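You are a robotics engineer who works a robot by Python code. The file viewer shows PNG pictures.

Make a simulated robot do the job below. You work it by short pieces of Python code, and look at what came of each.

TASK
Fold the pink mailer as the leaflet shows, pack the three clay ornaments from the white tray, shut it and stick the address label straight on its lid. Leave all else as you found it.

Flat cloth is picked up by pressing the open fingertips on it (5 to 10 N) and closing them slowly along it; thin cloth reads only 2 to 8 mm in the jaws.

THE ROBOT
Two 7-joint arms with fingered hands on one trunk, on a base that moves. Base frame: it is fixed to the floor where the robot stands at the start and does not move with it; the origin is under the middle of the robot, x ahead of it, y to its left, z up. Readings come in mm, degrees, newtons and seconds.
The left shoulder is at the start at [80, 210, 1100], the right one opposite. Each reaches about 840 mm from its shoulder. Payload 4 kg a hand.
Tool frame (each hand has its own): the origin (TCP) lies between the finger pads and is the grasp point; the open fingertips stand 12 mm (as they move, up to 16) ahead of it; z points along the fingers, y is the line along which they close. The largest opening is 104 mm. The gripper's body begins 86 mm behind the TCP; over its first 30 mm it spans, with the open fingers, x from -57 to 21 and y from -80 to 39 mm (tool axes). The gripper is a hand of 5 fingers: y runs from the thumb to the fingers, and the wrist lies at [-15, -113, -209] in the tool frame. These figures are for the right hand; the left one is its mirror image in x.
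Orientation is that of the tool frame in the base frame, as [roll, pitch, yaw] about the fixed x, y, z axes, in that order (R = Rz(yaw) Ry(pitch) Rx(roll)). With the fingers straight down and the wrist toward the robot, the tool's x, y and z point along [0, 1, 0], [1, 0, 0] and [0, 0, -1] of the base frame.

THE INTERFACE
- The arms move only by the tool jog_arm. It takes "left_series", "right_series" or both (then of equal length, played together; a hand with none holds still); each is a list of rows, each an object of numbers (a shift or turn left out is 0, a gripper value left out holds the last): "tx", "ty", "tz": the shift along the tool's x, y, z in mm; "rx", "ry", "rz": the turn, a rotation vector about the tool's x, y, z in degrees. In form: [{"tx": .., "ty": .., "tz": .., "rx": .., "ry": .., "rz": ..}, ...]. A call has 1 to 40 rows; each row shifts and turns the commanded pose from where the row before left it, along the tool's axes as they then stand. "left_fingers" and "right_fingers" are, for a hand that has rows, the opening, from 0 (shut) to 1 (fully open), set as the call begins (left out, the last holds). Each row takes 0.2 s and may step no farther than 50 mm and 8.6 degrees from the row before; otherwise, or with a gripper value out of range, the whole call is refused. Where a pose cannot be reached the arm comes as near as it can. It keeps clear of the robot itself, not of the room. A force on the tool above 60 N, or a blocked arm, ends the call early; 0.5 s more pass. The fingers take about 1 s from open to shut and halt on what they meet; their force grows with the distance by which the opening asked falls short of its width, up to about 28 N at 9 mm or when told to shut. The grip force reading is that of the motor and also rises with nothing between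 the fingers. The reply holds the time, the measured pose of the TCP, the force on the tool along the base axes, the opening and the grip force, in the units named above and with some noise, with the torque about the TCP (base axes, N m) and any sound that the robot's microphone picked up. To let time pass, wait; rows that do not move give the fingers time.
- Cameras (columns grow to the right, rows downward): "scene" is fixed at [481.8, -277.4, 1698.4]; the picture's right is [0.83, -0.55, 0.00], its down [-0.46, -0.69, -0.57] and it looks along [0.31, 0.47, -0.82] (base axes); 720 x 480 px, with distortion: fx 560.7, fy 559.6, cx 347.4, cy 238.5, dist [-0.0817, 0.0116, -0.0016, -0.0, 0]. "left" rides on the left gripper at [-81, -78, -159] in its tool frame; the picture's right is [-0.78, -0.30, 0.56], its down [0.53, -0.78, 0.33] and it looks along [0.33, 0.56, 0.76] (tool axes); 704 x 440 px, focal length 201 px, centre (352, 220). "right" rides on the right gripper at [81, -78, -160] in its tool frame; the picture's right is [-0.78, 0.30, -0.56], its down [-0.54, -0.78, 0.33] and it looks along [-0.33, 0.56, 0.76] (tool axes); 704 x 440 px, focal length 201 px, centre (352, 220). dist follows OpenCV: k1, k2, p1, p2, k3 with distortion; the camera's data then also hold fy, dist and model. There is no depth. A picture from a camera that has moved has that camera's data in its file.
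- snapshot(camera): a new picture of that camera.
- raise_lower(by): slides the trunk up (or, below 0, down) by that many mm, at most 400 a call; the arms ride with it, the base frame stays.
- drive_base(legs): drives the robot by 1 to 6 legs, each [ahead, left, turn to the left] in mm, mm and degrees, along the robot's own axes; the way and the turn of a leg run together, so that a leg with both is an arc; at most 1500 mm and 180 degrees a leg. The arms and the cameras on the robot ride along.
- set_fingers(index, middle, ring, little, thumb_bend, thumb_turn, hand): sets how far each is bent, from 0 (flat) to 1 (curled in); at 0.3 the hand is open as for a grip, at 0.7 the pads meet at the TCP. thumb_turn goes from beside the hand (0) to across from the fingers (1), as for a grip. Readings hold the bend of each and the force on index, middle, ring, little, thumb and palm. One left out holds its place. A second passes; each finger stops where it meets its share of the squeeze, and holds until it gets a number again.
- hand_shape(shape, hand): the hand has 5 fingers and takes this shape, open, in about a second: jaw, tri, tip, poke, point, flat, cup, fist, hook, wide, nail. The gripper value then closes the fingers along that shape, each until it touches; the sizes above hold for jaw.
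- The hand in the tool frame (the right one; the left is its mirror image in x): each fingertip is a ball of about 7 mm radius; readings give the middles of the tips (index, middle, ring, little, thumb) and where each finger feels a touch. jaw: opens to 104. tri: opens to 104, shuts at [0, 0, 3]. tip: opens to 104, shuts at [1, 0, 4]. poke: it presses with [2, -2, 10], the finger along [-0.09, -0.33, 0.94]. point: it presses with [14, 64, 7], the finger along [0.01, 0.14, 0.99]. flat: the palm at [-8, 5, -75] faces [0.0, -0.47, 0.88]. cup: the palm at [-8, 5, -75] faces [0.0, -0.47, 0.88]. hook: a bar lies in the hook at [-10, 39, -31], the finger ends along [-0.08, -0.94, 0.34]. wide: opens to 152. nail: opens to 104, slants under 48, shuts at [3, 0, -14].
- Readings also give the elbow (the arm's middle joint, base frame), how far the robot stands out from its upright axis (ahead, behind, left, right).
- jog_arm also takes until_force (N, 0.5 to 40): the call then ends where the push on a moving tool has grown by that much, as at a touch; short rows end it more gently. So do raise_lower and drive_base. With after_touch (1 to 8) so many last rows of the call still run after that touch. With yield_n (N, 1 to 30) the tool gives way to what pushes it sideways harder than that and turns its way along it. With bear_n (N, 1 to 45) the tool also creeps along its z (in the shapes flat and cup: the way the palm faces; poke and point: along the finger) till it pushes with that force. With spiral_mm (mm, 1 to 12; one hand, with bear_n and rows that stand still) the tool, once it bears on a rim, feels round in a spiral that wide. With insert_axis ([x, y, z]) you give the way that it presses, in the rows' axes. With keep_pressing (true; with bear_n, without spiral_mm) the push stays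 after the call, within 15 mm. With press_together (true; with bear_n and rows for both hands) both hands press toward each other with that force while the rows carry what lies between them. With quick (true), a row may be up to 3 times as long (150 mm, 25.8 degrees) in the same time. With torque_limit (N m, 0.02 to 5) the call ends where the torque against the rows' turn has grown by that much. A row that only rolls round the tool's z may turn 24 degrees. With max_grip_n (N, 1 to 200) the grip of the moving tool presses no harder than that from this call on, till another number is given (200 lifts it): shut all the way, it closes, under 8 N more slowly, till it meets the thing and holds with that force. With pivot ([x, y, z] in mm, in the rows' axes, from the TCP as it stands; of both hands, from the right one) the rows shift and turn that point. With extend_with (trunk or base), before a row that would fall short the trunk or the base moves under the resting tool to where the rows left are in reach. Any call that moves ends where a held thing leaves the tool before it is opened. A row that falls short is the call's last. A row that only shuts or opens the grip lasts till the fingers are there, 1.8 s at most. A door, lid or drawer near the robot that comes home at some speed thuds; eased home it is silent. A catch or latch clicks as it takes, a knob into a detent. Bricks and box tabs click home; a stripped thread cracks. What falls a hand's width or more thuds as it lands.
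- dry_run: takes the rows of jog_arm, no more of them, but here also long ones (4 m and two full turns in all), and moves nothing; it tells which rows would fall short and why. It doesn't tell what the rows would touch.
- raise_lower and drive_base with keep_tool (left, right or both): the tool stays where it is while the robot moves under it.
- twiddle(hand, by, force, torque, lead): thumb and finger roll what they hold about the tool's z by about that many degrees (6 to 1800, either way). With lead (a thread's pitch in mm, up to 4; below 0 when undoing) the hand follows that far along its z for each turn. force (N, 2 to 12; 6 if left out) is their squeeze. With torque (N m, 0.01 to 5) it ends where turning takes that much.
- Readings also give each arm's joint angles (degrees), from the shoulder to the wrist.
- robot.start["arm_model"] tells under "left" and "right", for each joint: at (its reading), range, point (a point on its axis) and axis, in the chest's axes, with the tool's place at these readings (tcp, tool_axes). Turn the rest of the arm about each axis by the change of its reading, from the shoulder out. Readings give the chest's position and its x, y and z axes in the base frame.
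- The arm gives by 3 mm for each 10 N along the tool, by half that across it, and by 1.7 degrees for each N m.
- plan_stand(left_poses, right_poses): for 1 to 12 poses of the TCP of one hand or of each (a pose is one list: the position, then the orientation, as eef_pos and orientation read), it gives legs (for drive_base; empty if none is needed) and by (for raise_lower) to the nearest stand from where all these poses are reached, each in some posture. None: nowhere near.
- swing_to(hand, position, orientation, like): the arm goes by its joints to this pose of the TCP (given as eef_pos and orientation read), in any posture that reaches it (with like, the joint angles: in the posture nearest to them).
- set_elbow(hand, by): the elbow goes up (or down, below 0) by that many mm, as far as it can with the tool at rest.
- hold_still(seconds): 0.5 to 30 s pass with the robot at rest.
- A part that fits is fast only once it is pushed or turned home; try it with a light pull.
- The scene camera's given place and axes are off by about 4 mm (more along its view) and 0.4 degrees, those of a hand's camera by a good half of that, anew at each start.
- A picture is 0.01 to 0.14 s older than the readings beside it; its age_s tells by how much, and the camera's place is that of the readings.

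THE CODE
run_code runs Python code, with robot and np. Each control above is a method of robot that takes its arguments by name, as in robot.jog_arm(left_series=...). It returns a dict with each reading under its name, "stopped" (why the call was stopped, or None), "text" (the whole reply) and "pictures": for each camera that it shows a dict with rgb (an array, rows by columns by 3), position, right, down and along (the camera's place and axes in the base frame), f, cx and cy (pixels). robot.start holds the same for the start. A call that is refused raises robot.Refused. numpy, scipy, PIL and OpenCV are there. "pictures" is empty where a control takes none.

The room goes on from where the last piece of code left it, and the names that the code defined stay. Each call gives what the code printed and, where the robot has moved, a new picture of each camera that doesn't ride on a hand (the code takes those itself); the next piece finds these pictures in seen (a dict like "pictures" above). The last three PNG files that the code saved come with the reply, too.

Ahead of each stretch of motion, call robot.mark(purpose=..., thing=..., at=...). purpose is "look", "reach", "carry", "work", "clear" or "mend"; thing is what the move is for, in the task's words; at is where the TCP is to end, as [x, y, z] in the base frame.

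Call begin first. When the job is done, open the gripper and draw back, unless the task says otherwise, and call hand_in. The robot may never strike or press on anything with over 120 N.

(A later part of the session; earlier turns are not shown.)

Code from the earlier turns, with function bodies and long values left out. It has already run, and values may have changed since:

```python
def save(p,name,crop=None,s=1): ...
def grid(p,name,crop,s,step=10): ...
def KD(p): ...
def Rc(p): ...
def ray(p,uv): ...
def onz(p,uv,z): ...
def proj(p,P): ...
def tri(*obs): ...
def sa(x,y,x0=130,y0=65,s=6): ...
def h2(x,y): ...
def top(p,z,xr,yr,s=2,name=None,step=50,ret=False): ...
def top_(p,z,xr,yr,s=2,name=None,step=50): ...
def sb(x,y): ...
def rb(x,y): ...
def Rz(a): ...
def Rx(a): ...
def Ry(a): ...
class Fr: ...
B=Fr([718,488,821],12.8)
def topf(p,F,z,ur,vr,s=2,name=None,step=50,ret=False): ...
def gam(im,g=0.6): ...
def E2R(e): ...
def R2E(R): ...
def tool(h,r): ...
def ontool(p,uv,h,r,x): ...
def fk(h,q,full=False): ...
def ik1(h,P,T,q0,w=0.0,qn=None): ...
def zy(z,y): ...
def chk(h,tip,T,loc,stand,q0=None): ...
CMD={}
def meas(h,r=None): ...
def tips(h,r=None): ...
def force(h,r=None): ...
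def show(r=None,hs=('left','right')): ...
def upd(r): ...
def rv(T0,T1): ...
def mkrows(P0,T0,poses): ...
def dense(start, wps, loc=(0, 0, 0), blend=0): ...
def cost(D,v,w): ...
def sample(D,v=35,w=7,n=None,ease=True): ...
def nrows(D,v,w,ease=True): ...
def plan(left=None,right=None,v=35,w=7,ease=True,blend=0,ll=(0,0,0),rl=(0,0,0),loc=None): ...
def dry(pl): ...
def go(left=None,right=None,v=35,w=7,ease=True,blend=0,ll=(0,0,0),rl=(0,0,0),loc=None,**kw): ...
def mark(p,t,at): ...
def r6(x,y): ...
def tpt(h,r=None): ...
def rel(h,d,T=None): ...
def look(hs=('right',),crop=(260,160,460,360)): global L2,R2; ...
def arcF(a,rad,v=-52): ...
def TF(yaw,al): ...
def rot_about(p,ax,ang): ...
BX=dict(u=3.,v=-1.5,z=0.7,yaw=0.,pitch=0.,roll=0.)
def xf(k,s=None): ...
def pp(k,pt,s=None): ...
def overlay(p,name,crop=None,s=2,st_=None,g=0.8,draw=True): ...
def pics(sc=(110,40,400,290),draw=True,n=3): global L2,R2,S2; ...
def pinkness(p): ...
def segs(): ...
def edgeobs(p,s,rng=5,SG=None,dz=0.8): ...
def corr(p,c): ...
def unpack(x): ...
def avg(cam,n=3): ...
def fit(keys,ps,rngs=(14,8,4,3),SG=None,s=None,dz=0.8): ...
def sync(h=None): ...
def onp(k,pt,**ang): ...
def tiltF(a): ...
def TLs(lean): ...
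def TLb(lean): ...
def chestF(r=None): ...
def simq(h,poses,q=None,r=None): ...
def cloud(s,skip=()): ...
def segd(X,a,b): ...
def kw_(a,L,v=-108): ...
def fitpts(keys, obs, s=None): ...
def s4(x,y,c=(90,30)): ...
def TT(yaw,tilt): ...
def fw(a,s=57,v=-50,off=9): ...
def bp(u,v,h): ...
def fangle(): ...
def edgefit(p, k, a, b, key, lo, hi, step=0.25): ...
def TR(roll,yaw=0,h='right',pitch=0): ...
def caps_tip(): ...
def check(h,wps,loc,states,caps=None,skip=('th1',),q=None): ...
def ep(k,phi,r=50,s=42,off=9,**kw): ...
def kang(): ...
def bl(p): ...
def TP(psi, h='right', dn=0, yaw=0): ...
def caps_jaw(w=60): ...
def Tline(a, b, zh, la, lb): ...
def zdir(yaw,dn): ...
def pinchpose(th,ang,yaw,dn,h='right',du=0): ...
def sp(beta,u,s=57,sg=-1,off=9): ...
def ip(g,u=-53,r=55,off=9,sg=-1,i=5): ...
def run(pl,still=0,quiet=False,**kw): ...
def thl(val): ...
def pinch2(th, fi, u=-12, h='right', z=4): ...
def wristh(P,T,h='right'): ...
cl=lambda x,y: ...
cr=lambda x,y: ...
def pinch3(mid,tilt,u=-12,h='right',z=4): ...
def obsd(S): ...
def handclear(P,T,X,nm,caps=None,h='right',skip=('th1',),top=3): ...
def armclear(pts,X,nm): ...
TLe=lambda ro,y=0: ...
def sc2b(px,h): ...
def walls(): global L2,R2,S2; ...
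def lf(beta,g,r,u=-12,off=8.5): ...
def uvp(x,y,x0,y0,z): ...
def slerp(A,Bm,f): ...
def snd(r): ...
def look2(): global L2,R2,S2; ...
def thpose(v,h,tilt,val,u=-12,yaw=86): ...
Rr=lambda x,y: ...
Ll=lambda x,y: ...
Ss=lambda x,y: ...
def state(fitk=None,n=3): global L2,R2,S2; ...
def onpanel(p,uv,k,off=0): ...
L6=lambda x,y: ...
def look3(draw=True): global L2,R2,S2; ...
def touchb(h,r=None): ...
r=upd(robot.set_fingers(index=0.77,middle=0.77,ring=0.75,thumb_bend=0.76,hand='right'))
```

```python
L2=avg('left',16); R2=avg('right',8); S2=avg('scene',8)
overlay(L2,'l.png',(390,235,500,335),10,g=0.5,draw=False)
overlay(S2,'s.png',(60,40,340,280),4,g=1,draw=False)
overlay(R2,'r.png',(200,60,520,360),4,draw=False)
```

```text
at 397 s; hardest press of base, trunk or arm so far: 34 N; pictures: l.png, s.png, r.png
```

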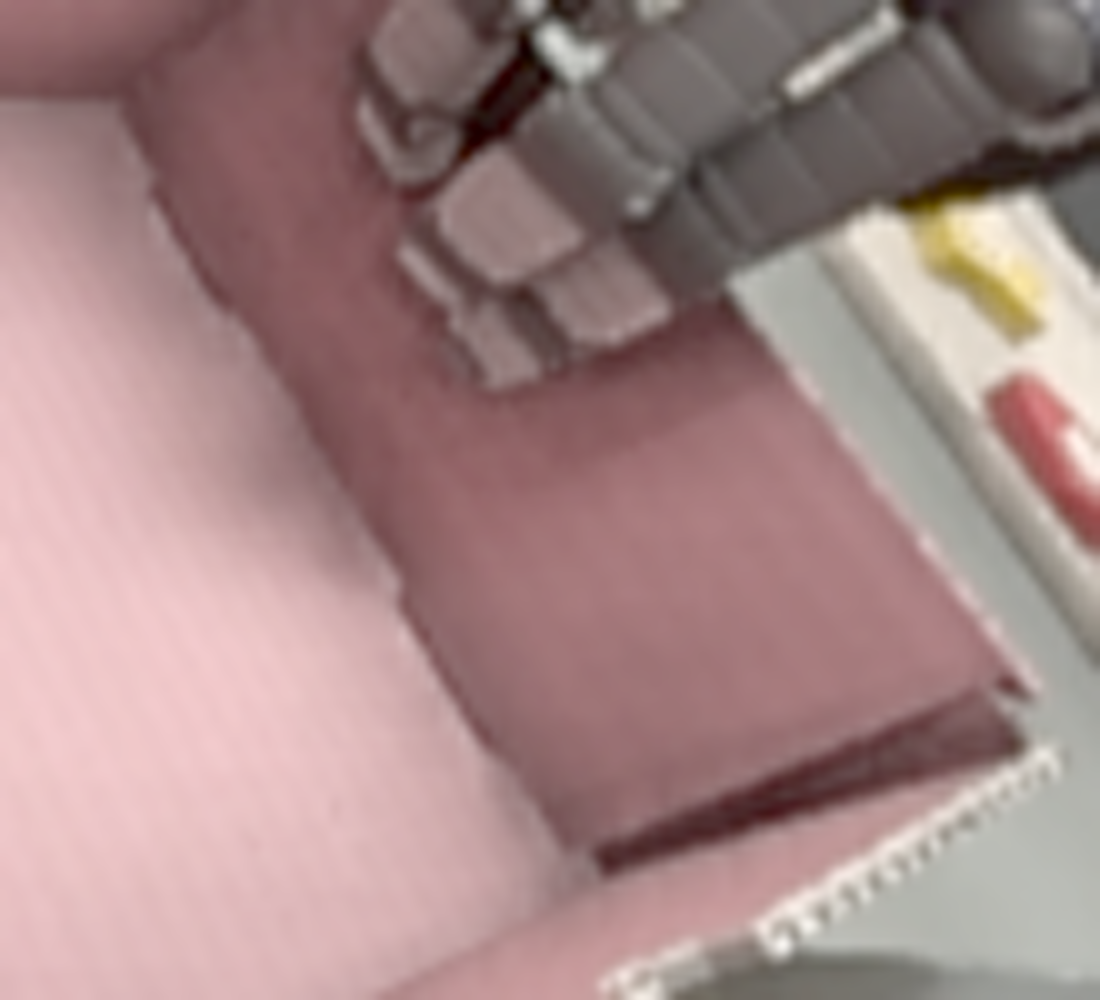

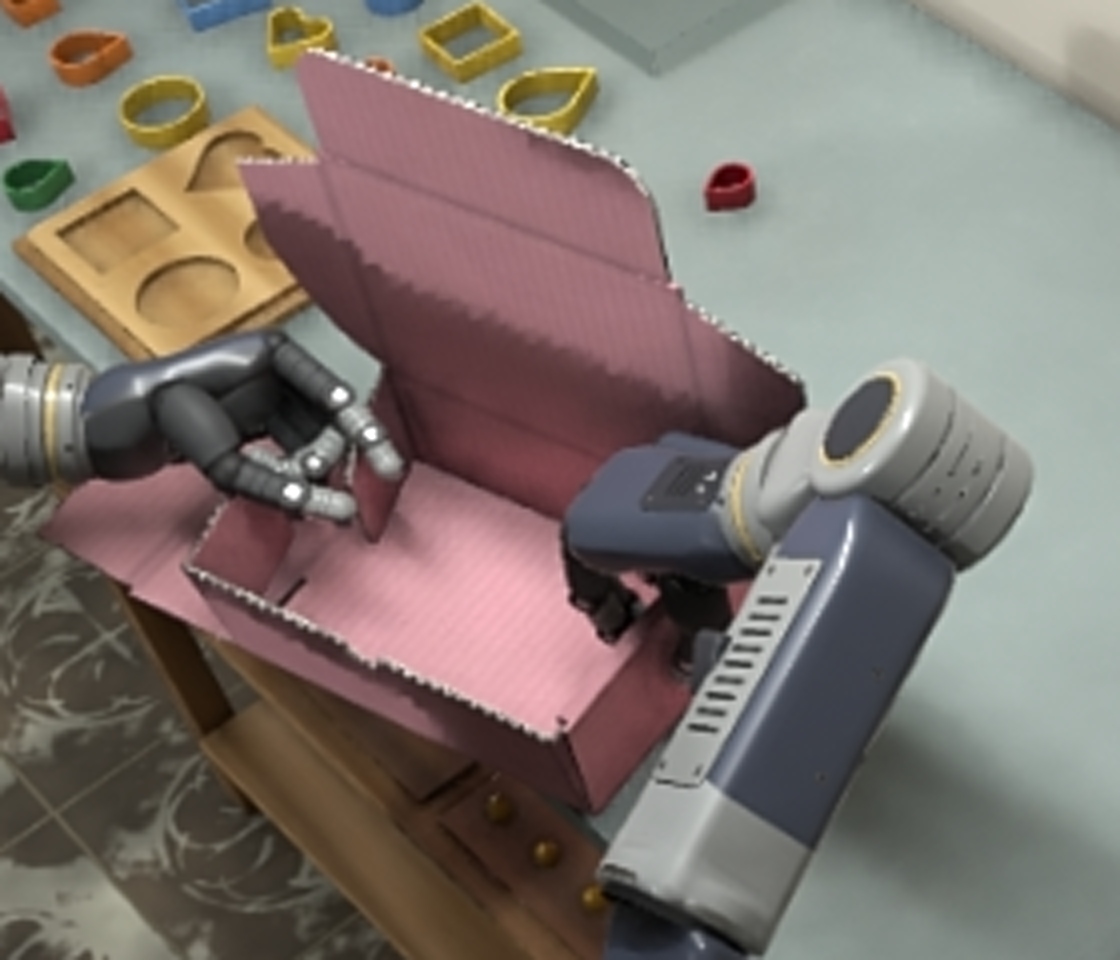

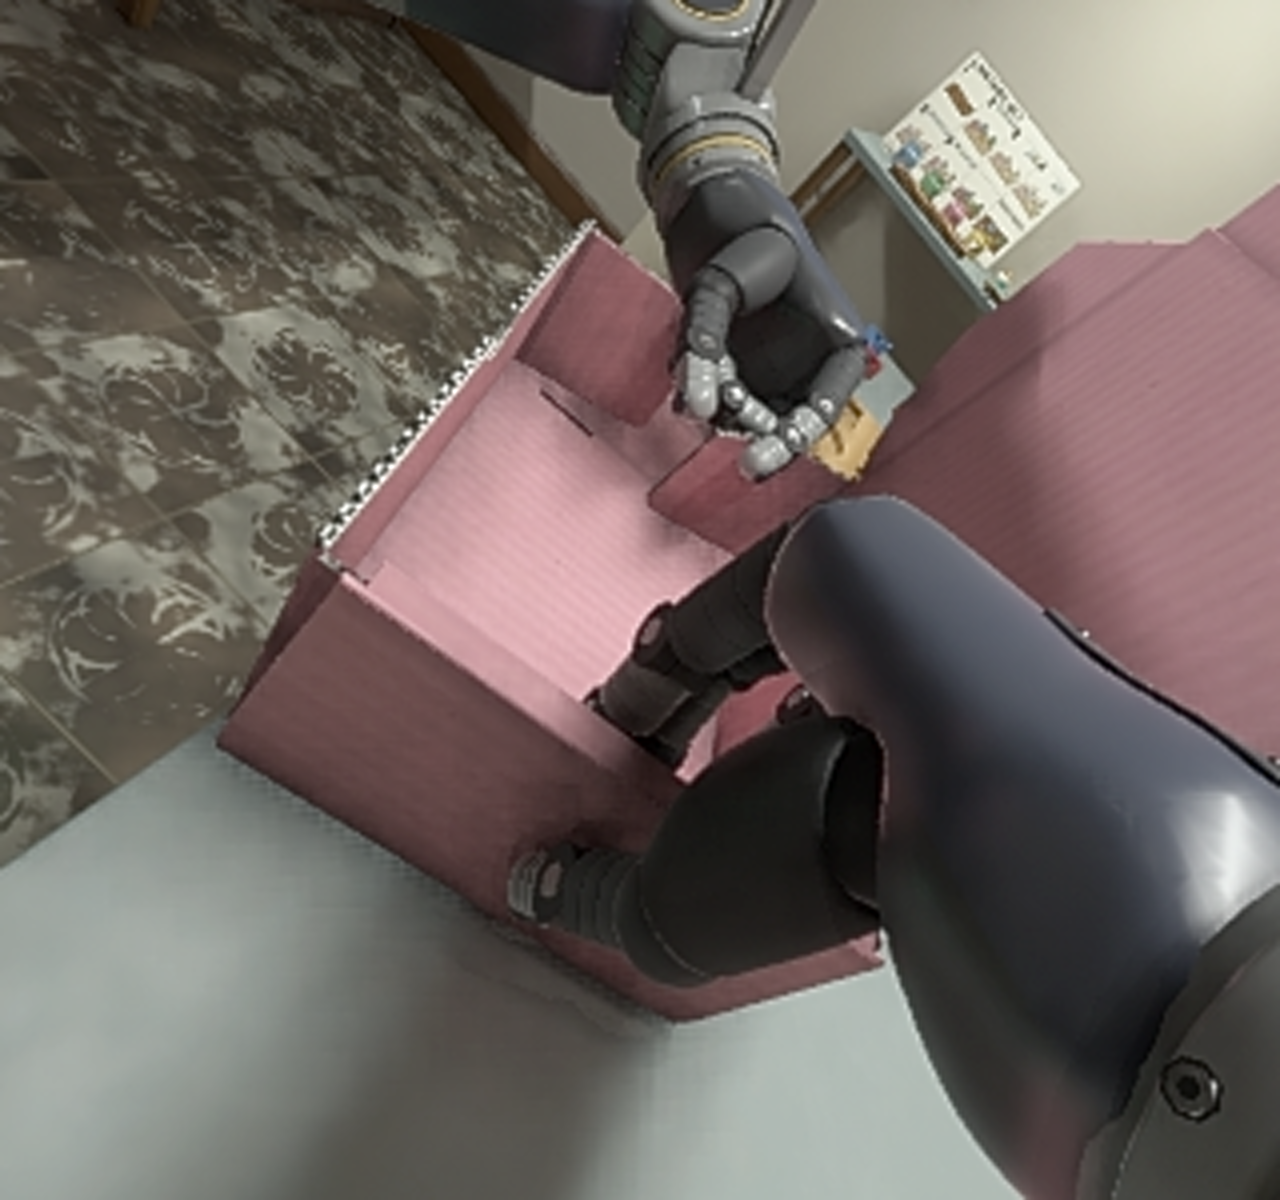

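```python
L10=lambda x,y:uvp(x,y,390,235,10)
obs=[(R2,Rr(216,742),'floor',[(-73,-114,0)]),(R2,Rr(675,1022),'floor',[(73,-114,0)]),(R2,Rr(883,962),'oR',[(73,-183,-1)]),(R2,Rr(342,575),'oR',[(-73,-183,-1)]),(R2,Rr(592,224),'F',[(-140.5,110,0)]),(R2,Rr(321,543),'F',[(-140.5,-110,0)]),
(R2,Rr(1077,243),'wL',[(252,162,0)]),
(S2,Ss(186,567),'F',[(-140.5,110,0)]),(S2,Ss(553,740),'F',[(-140.5,-110,0)]),(S2,Ss(592,813),'floor',[(-73,-114,0)]),(S2,Ss(238,162),'wL',[(252,162,0)]),(S2,Ss(803,383),'wR',[(252,-162,0)]),(S2,Ss(42,535),'iL',[(-66,256,0)]),(S2,Ss(413,460),'floor',[(70.5,110,1)]),
(L2,L10(1052,755),'F',[(-140.5,-110,0)])]
fitpts(['u','v','yaw','F','K','oR','oL'],obs)
print(touchb('right'),bl(tips('right')))
# tab foot points on the floor, seen by the left camera
for xy in [(150,190),(222,308),(398,600),(490,752),(578,850),(122,95),(605,872),(400,990)]:
    for hh in (2.5,):
        X=onz(L2,L10(*xy),821+hh); print(xy,bl(B.l(X)))
BX.update(rR=85,iR=90)
overlay(L2,'l.png',(390,235,500,335),10,g=0.5)
```

```text
fitpts {'u': -108.9, 'v': 34.0, 'yaw': 15.7, 'F': 83.3, 'K': 90.0, 'oR': 89.6, 'oL': -0.7} res [-0.7 -0.4  0.3 -0.2 -0.5 -0.2  0.2  0.4 -0.3 -0.6 -0.4  0.3  0.1  0.  -0.4 -1.1 -0.4 -1.2  1.4  0.3 -0.  -0.3 -0.7 -0.2 -0.1  0.   0.7 -0.9  0.5 -0.3]
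[array([  -3.5, -101.8,   42. ]), array([  10.8, -102.4,   43.8]), array([  29.9, -102.9,   48.5]), array([  37.9, -108. ,   73.1]), array([   1.4, -114.2,   32.4])] [[  -4.   -97.7   42.6]
 [   9.9  -97.3   44.9]
 [  29.5  -99.4   49.6]
 [  32.8 -119.4   79.5]
 [   0.8 -119.4   31.5]]
(150, 190) [  50.1 -102.3    2.5]
(222, 308) [  26.1 -102.7    2.5]
(398, 600) [ -26.5 -103.     2.5]
(490, 752) [ -50.5 -103.3    2.5]
(578, 850) [ -66.5 -110.8    2.5]
(122, 95) [  71.1 -111.6    2.5]
(605, 872) [ -70.5 -114.4    2.5]
(400, 990) [-72.  -51.6   2.5]
at 397 s; hardest press of base, trunk or arm so far: 34 N; pictures: l.png
```

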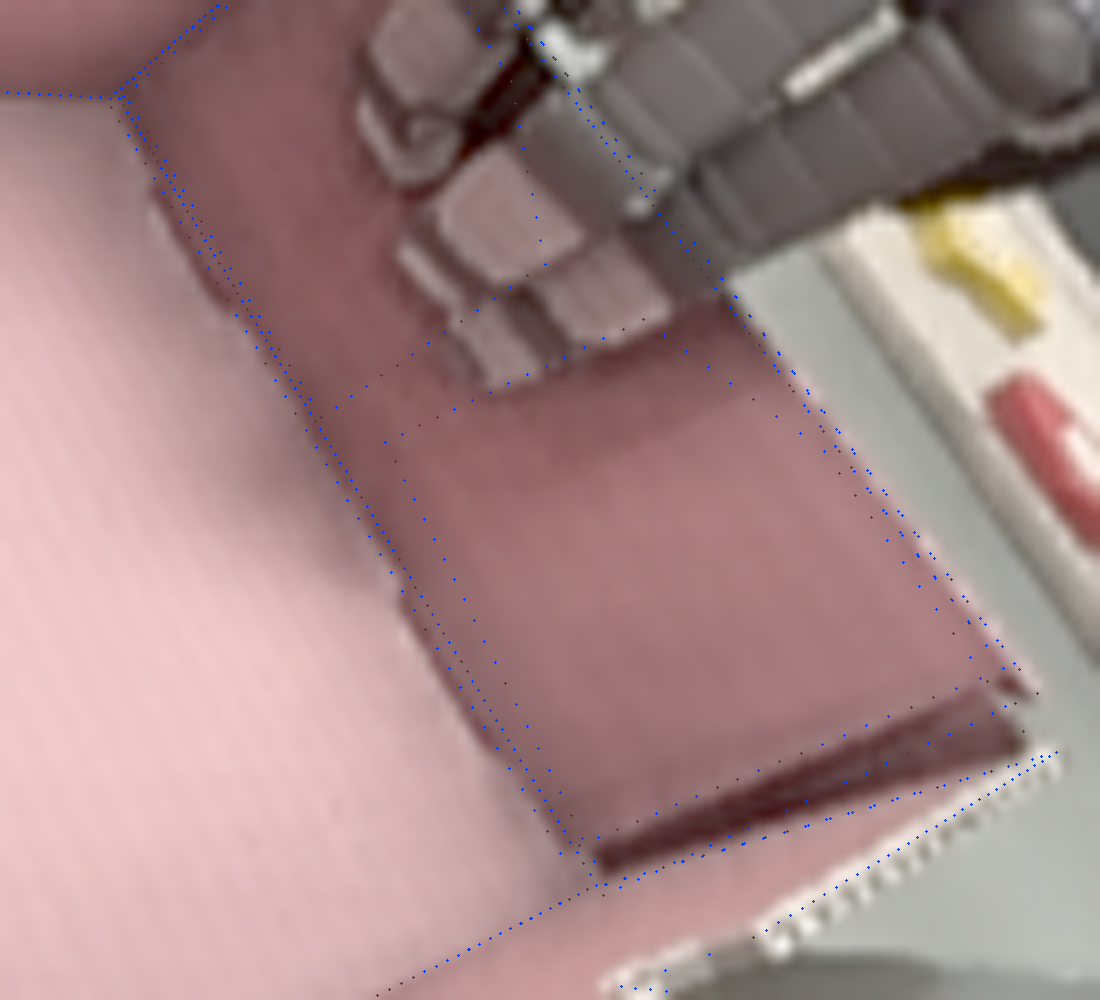

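```python
ev=Rz(BX['yaw'])@np.array([0,1.,0]); eu=Rz(BX['yaw'])@np.array([1.,0,0])
P,T=CMD['right']
r=go(right=[(P+[0,0,4],T)],v=1.2,ease=False,still=3); snd(r)
print(r['right_bend'],bl(tips('right')),touchb('right'))
L2=avg('left',8); overlay(L2,'l.png',(390,235,500,335),10,g=0.5,draw=False)
```

```text
t 398.8 stopped: None | base [123.4, 329.2, 13.0] chest z 1096.1
  TEXT ['left_touch: [[-0.3, 21.0, -20.0], -, -, -, [3.7, -40.7, -45.1]]', 'right_touch: [[6.1, -5.0, -1.5], [-7.5, -5.8, -3.2], [-25.8, -6.3, -6.2], [-36.2, -4.8, -31.4], [2.6, -19.6, 5.7]]', "right joints allow a turn about the tool's z of: [250.0, -40.0]", 'hardest press of base, trunk or arm so far: 34 N']
  right P [-80.  -60.3  43.8] cmd-P [-0.4 -0.4 -1.9] dang 1.3 F [-1.6  2.2  3. ] w 9.1 ff [4.8, 3.2, 7.0, 15.3, 19.5, 0.1] 
     q [12.4, 60.8, -34.7, 54.5, 83.4, -102.1, -78.4] idx [-85.9 -62.3  44. ] thumb [-75.3 -81.1  33.3]
[0.73, 0.73, 0.74, 0.86, 0.7, 1.0] [[  -4.   -98.8   44. ]
 [  10.   -98.4   46.3]
 [  29.6 -100.6   50.8]
 [  32.9 -121.6   80.1]
 [   1.2 -119.9   33.3]] [array([  -3.6, -104.1,   44. ]), array([  10. , -104.5,   45.7]), array([  28.3, -104.6,   48.7]), array([  38.6, -108.4,   73.7]), array([   0.8, -116.4,   33.6])]
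at 399 s; hardest press of base, trunk or arm so far: 34 N; pictures: scene, l.png
```

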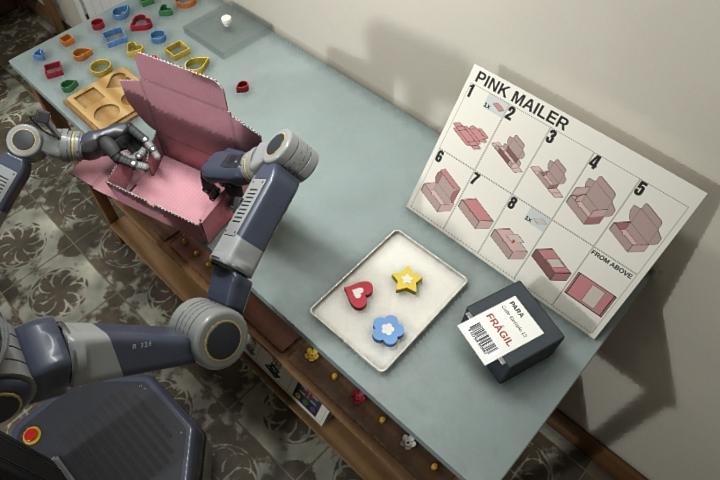

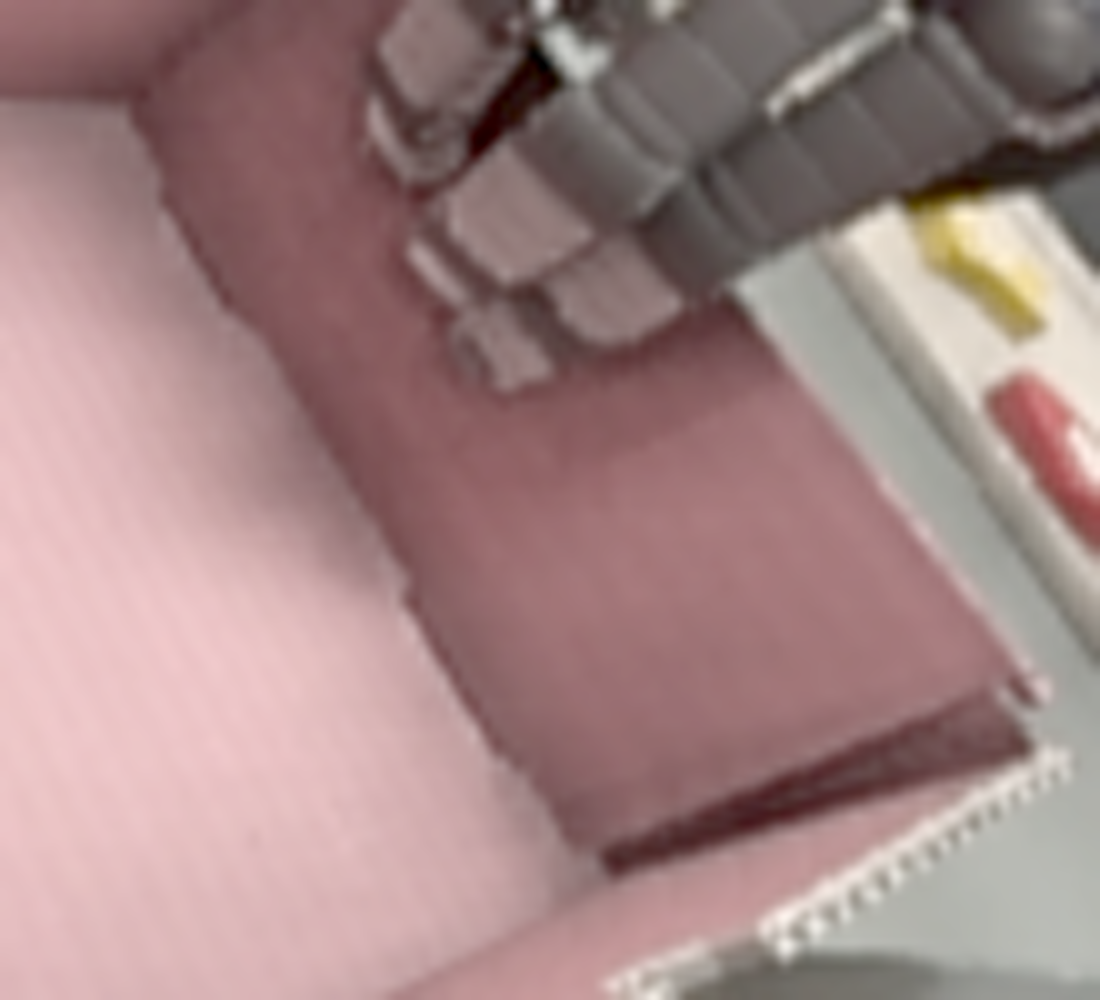

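```python
r=upd(robot.set_fingers(little=0.92,hand='right')); show(r,['right']); snd(r)
print(r['right_bend'],bl(tips('right')),touchb('right'))
L2=avg('left',8); overlay(L2,'l.png',(390,235,500,335),10,g=0.5,draw=False)
```

```text
t 400.1 stopped: None | base [123.4, 329.1, 13.0] chest z 1096.4
  TEXT ['left_touch: [[-1.3, 20.4, -20.0], [8.1, 26.6, -24.0], -, -, [4.0, -41.5, -45.7]]', 'right_touch: [[6.4, -3.7, -2.0], [-7.7, -4.7, -2.7], [-25.1, -4.8, -6.3], -, [2.1, -17.4, 6.0]]', 'hardest press of base, trunk or arm so far: 34 N']
  right P [-78.6 -60.   43.2] cmd-P [-1.8 -0.7 -1.3] dang 0.4 F [ 0.1 -1.6  1. ] w 7.1 ff [5.8, 4.5, 6.8, 0.0, 18.4, 0.1] 
     q [12.3, 60.8, -34.6, 54.0, 83.6, -102.2, -77.9] idx [-84.5 -61.9  43.5] thumb [-74.3 -78.6  32.8]
[0.73, 0.73, 0.74, 0.9, 0.7, 1.0] [[  -2.6  -98.9   43.5]
 [  11.4  -98.6   45.6]
 [  30.   -99.5   49. ]
 [  38.3 -125.8   87.7]
 [   2.8 -117.7   32.8]] [array([  -2.6, -103. ,   44.2]), array([  11.6, -103.4,   44.7]), array([  29. , -103.6,   48.2]), None, array([   2.3, -114.1,   33.2])]
at 400 s; hardest press of base, trunk or arm so far: 34 N; pictures: scene, l.png
```

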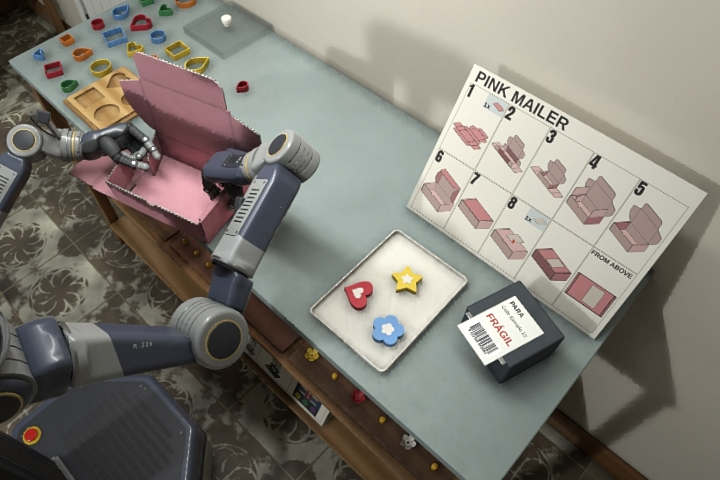

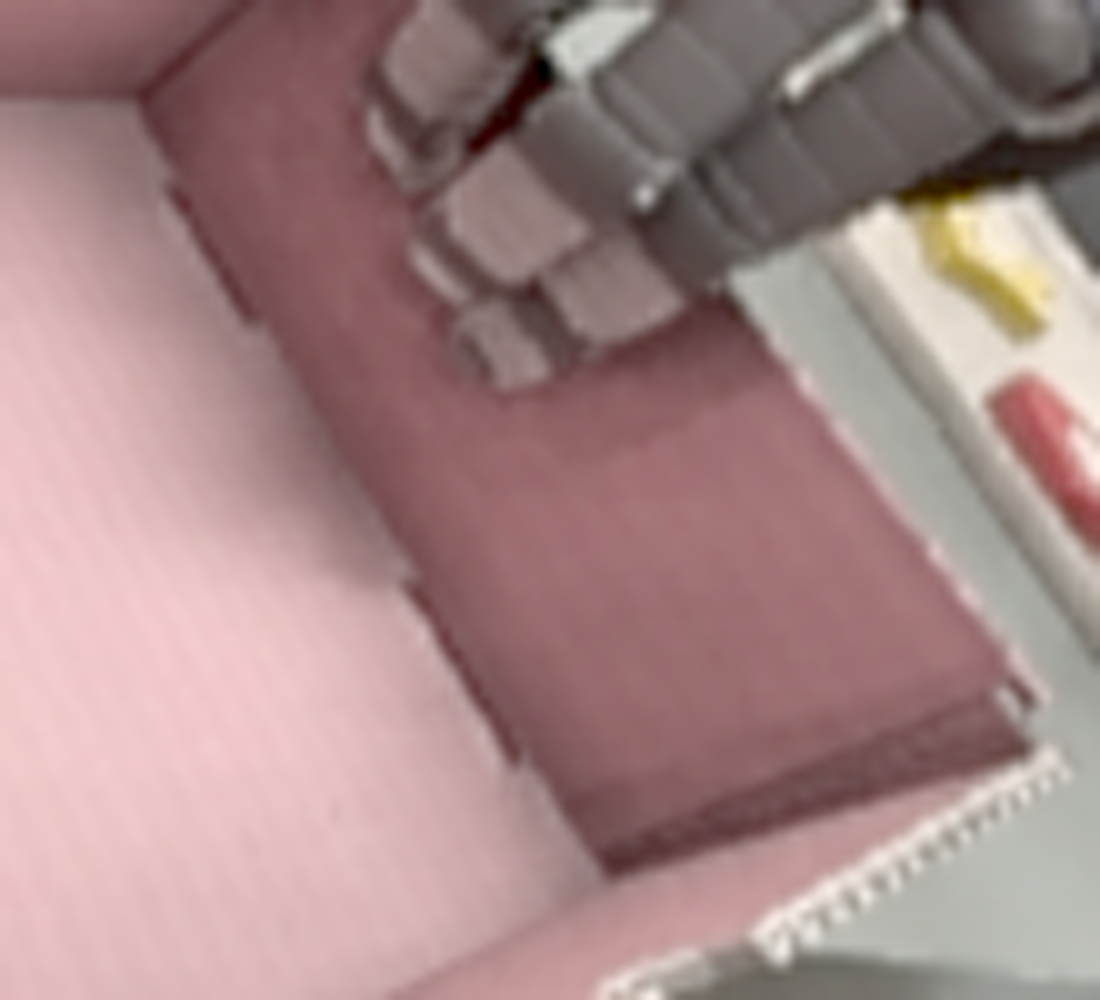

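```python
mark('work','pink mailer: press the right tabs into their slots',meas('right')[0])
r=upd(robot.set_fingers(little=0.84,hand='right')); show(r,['right']); snd(r)
print(r['right_bend'],bl(tips('right')),touchb('right'))
L2=avg('left',8); overlay(L2,'l.png',(390,235,500,335),10,g=0.5,draw=False)
```

```text
t 401.0 stopped: None | base [123.4, 329.2, 13.0] chest z 1096.5
  TEXT ['left_touch: [[-0.7, 21.6, -20.6], [7.7, 27.1, -22.9], -, -, [4.0, -40.6, -45.4]]', 'right_touch: [[6.0, -3.8, -0.9], [-7.5, -4.5, -2.2], [-24.3, -4.5, -7.7], [-38.0, -1.4, -30.1], [2.6, -16.1, 6.0]]', 'hardest press of base, trunk or arm so far: 34 N']
  right P [-78.8 -60.7  44.1] cmd-P [-1.6  0.1 -2.2] dang 0.9 F [ 0.5 -3.9  1.2] w 7.0 ff [6.1, 5.0, 11.2, 16.5, 15.9, 0.0] 
     q [12.7, 60.4, -34.3, 54.8, 83.6, -101.7, -78.1] idx [-84.7 -62.7  44.3] thumb [-74.5 -79.3  33.6]
[0.73, 0.73, 0.74, 0.86, 0.7, 1.0] [[  -2.9  -99.5   44.3]
 [  11.5  -98.6   45.1]
 [  28.4  -99.3   50. ]
 [  35.1 -121.8   81.2]
 [   2.4 -118.4   33.6]] [array([  -2.6, -103.5,   44. ]), array([  10.9, -103.9,   45.3]), array([  27.7, -104.5,   50.9]), array([  41.1, -106.4,   73.5]), array([   1.4, -113.6,   34.3])]
at 401 s; hardest press of base, trunk or arm so far: 34 N; pictures: scene, l.png
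```

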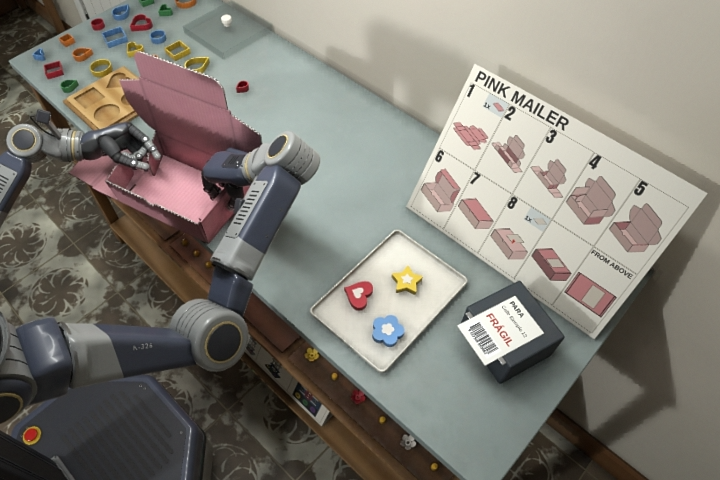

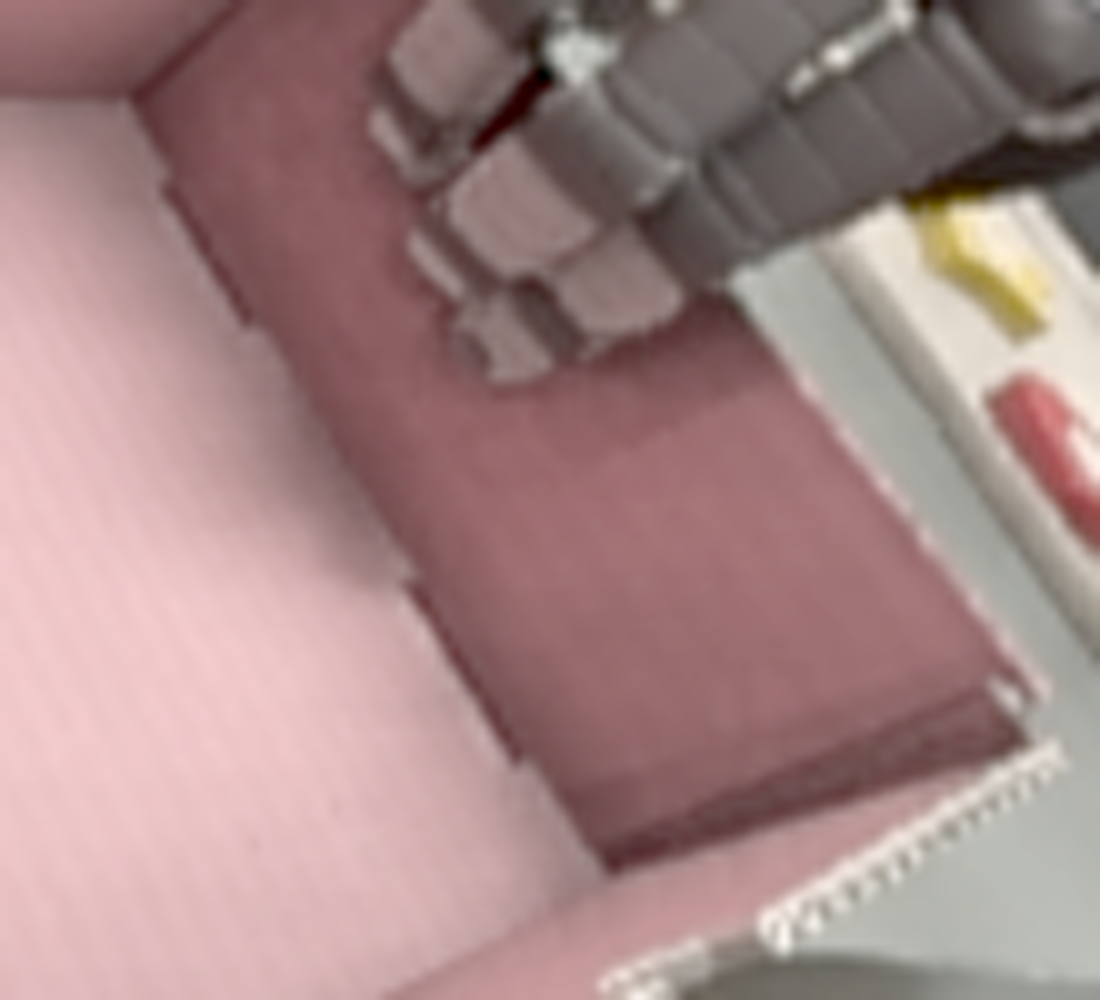

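```python
P,T=CMD['right']
r=go(right=[(P+[0,0,-8],T)],v=2.5,ease=False,still=1); snd(r)
print(r['right_bend'],bl(tips('right')),touchb('right'))
L2=avg('left',8); overlay(L2,'l0.png',(390,235,500,335),10,g=0.5,draw=False)
r=upd(robot.set_fingers(index=0.715,middle=0.715,ring=0.71,thumb_bend=0.60,hand='right')); show(r,['right']); snd(r)
print(r['right_bend'],bl(tips('right')),touchb('right'))
L2=avg('left',8); overlay(L2,'l.png',(390,235,500,335),10,g=0.5,draw=False)
```

```text
t 402.4 stopped: None | base [123.4, 329.1, 13.0] chest z 1096.3
  TEXT ['left_touch: [-, [8.7, 27.1, -22.9], -, -, [3.9, -40.7, -46.6]]', 'right_touch: [[5.7, -4.1, -1.0], [-6.7, -4.0, -1.8], [-28.8, -3.7, -7.1], [-38.4, -0.3, -29.8], [2.1, -16.4, 5.4]]', "right joints allow a turn about the tool's z of: [150.0, -40.0]", 'hardest press of base, trunk or arm so far: 34 N']
  right P [-78.9 -62.1  42.1] cmd-P [-1.5  1.4 -8.2] dang 1.8 F [-2.  -3.9 13.2] w 7.1 ff [6.6, 5.6, 11.3, 25.0, 16.9, 0.0] 
     q [13.0, 59.9, -34.3, 55.2, 83.4, -101.3, -78.9] idx [-84.8 -62.7  42.2] thumb [-74.5 -80.   32.1]
[0.73, 0.73, 0.73, 0.86, 0.7, 1.0] [[  -3.   -99.6   42.2]
 [  10.4 -100.1   43.1]
 [  30.6 -100.4   49.5]
 [  36.  -123.2   78.2]
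 [   2.2 -119.    32.1]] [array([  -2.7, -105. ,   41.9]), array([   9.7, -104.5,   43.1]), array([  31.6, -104.5,   49. ]), array([  40.6, -106.3,   72.1]), array([   1.7, -115.2,   32.8])]
t 403.7 stopped: None | base [123.4, 329.1, 13.0] chest z 1097.0
  TEXT ['left_touch: [-, [8.8, 26.3, -23.4], -, -, [4.0, -41.0, -45.8]]', 'right_touch: [[6.4, -1.5, -0.3], [-6.4, -1.0, -0.3], -, [-37.8, 1.5, -28.7], -]', 'heard: click, click', 'hardest press of base, trunk or arm so far: 34 N']
  right P [-78.5 -63.2  43.7] cmd-P [-1.8  2.5 -9.8] dang 1.9 F [-1.3 -4.2 15.5] w 20.1 ff [1.6, 1.0, 0.0, 17.1, 0.0, 0.1] 
     q [13.1, 60.0, -34.0, 55.1, 83.6, -101.2, -78.6] idx [-85.2 -61.7  42.2] thumb [-70.3 -91.3  33.3]
  >> ['heard: click, click']
[0.72, 0.71, 0.71, 0.84, 0.55, 1.0] [[  -3.1  -98.5   42.2]
 [   9.2  -97.4   43. ]
 [  31.5  -96.5   47.3]
 [  32.7 -121.1   75.5]
 [   3.2 -131.    33.3]] [array([  -3.5, -103.5,   43.4]), array([   9.3, -102.5,   43.9]), None, array([  40. , -106.3,   73. ]), None]
at 404 s; hardest press of base, trunk or arm so far: 34 N; pictures: scene, l0.png, l.png
```

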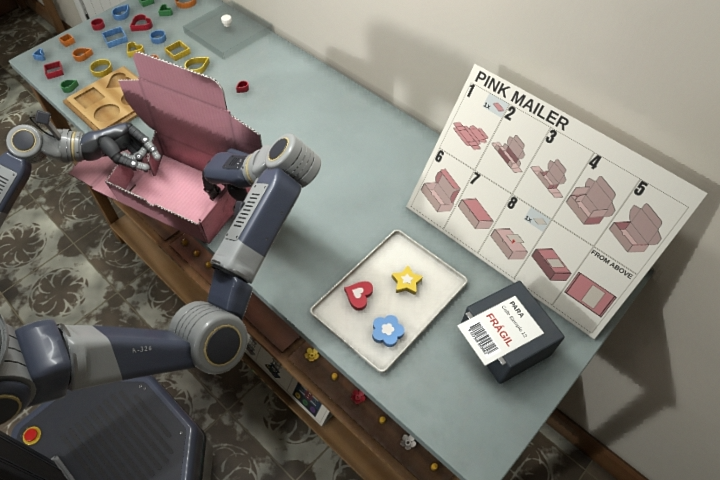

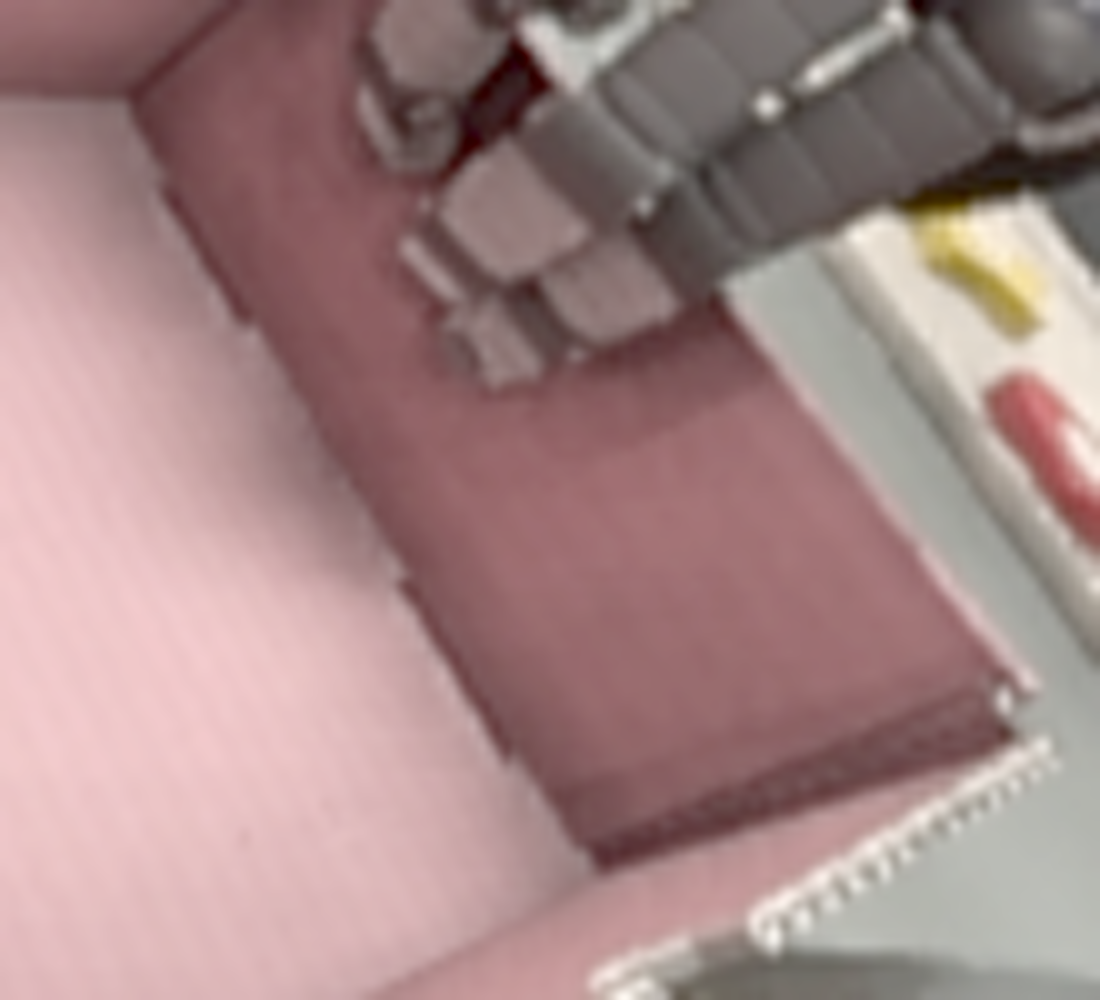

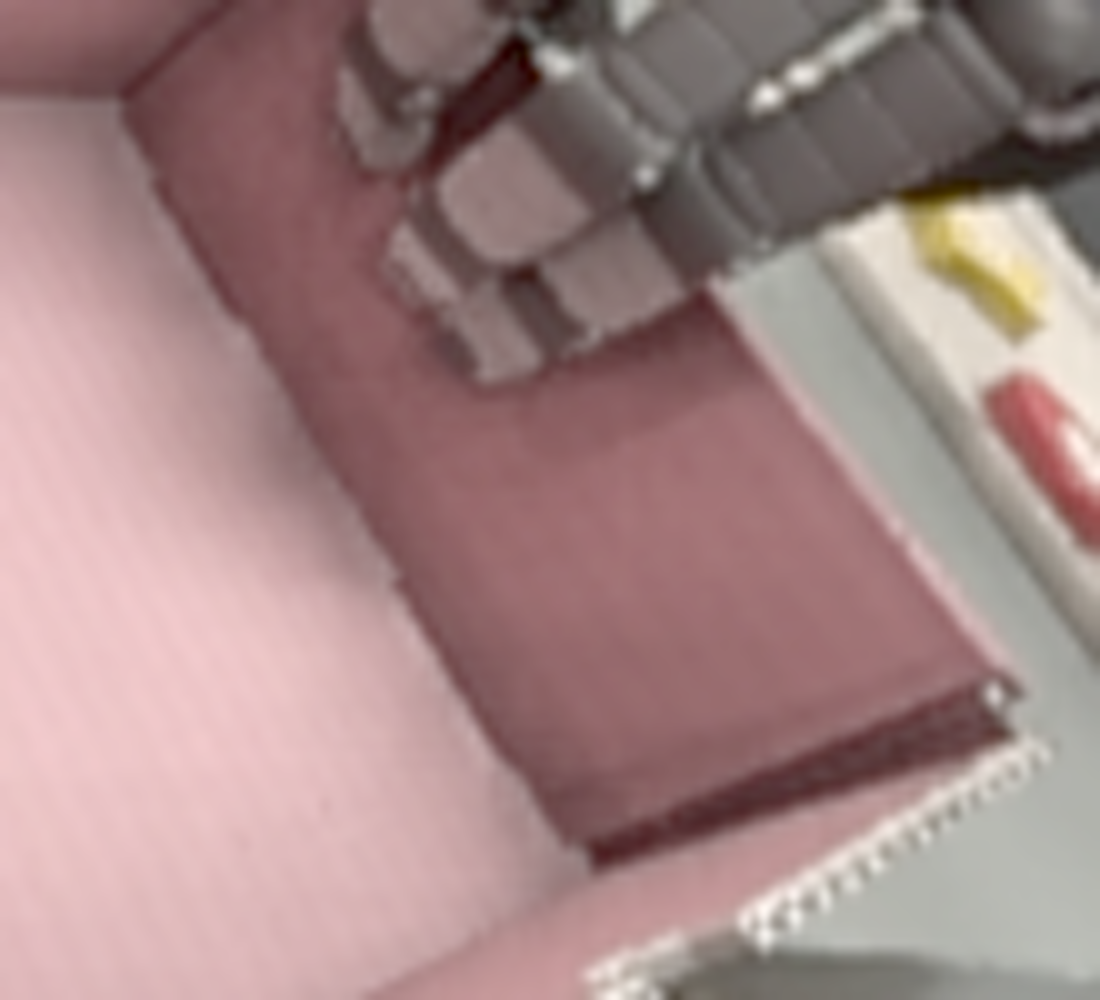

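```python
P,T=meas('right')
mark('clear','pink mailer: right side wall',P+[0,0,56])
r=upd(robot.set_fingers(index=0.60,middle=0.60,ring=0.60,hand='right')); snd(r); print(r['right_bend'],r['right_finger forces'],bl(tips('right')))
Tn=TT(90,14)
r=go(right=[(P+[0,0,8],CMD['right'][1]),(P+[0,0,56],Tn)],v=14,blend=3); snd(r)
print(bl(tips('right')))
L2=avg('left',8); overlay(L2,'l.png',(390,215,510,335),9,g=0.5,draw=False)
S2=avg('scene',6); overlay(S2,'s.png',(60,40,340,280),4,g=1,draw=False)
R2=avg('right',6); overlay(R2,'r.png',(200,100,480,360),4,draw=False)
```

```text
[0.62, 0.6, 0.6, 0.84, 0.55, 1.0] [0.1, 0.0, 0.0, 15.8, 0.0, 0.1] [[  -3.7  -82.6   45.6]
 [   9.   -80.4   46.6]
 [  29.9  -80.1   49.9]
 [  34.2 -121.5   76.8]
 [   4.3 -129.1   33.2]]
t 406.6 stopped: None | base [123.4, 329.2, 13.0] chest z 1097.2
  TEXT ['left_touch: [[-1.1, 20.5, -20.4], [7.3, 27.2, -23.2], -, -, [3.6, -41.2, -45.8]]', "right joints allow a turn about the tool's z of: [230.0, -40.0]", 'hardest press of base, trunk or arm so far: 34 N']
  right P [-78.1 -63.7 101.3] cmd-P [-0.4  0.5 -1.6] dang 0.2 F [ 0.5  0.2 -0.4] w 26.9 ff [0.1, 0.1, 0.0, 0.0, 0.1, 0.0] 
     q [12.5, 65.2, -31.3, 57.5, 84.9, -104.8, -69.4] idx [-89.5 -45.7 101.8] thumb [-73.2 -84.2  92.4]
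[[  -2.9  -81.9  101.8]
 [  14.1  -81.8  102.5]
 [  30.   -82.9  106.4]
 [  36.7 -124.2  133.6]
 [   2.3 -123.4   92.4]]
at 407 s; hardest press of base, trunk or arm so far: 34 N; pictures: scene, l.png, s.png, r.png
```

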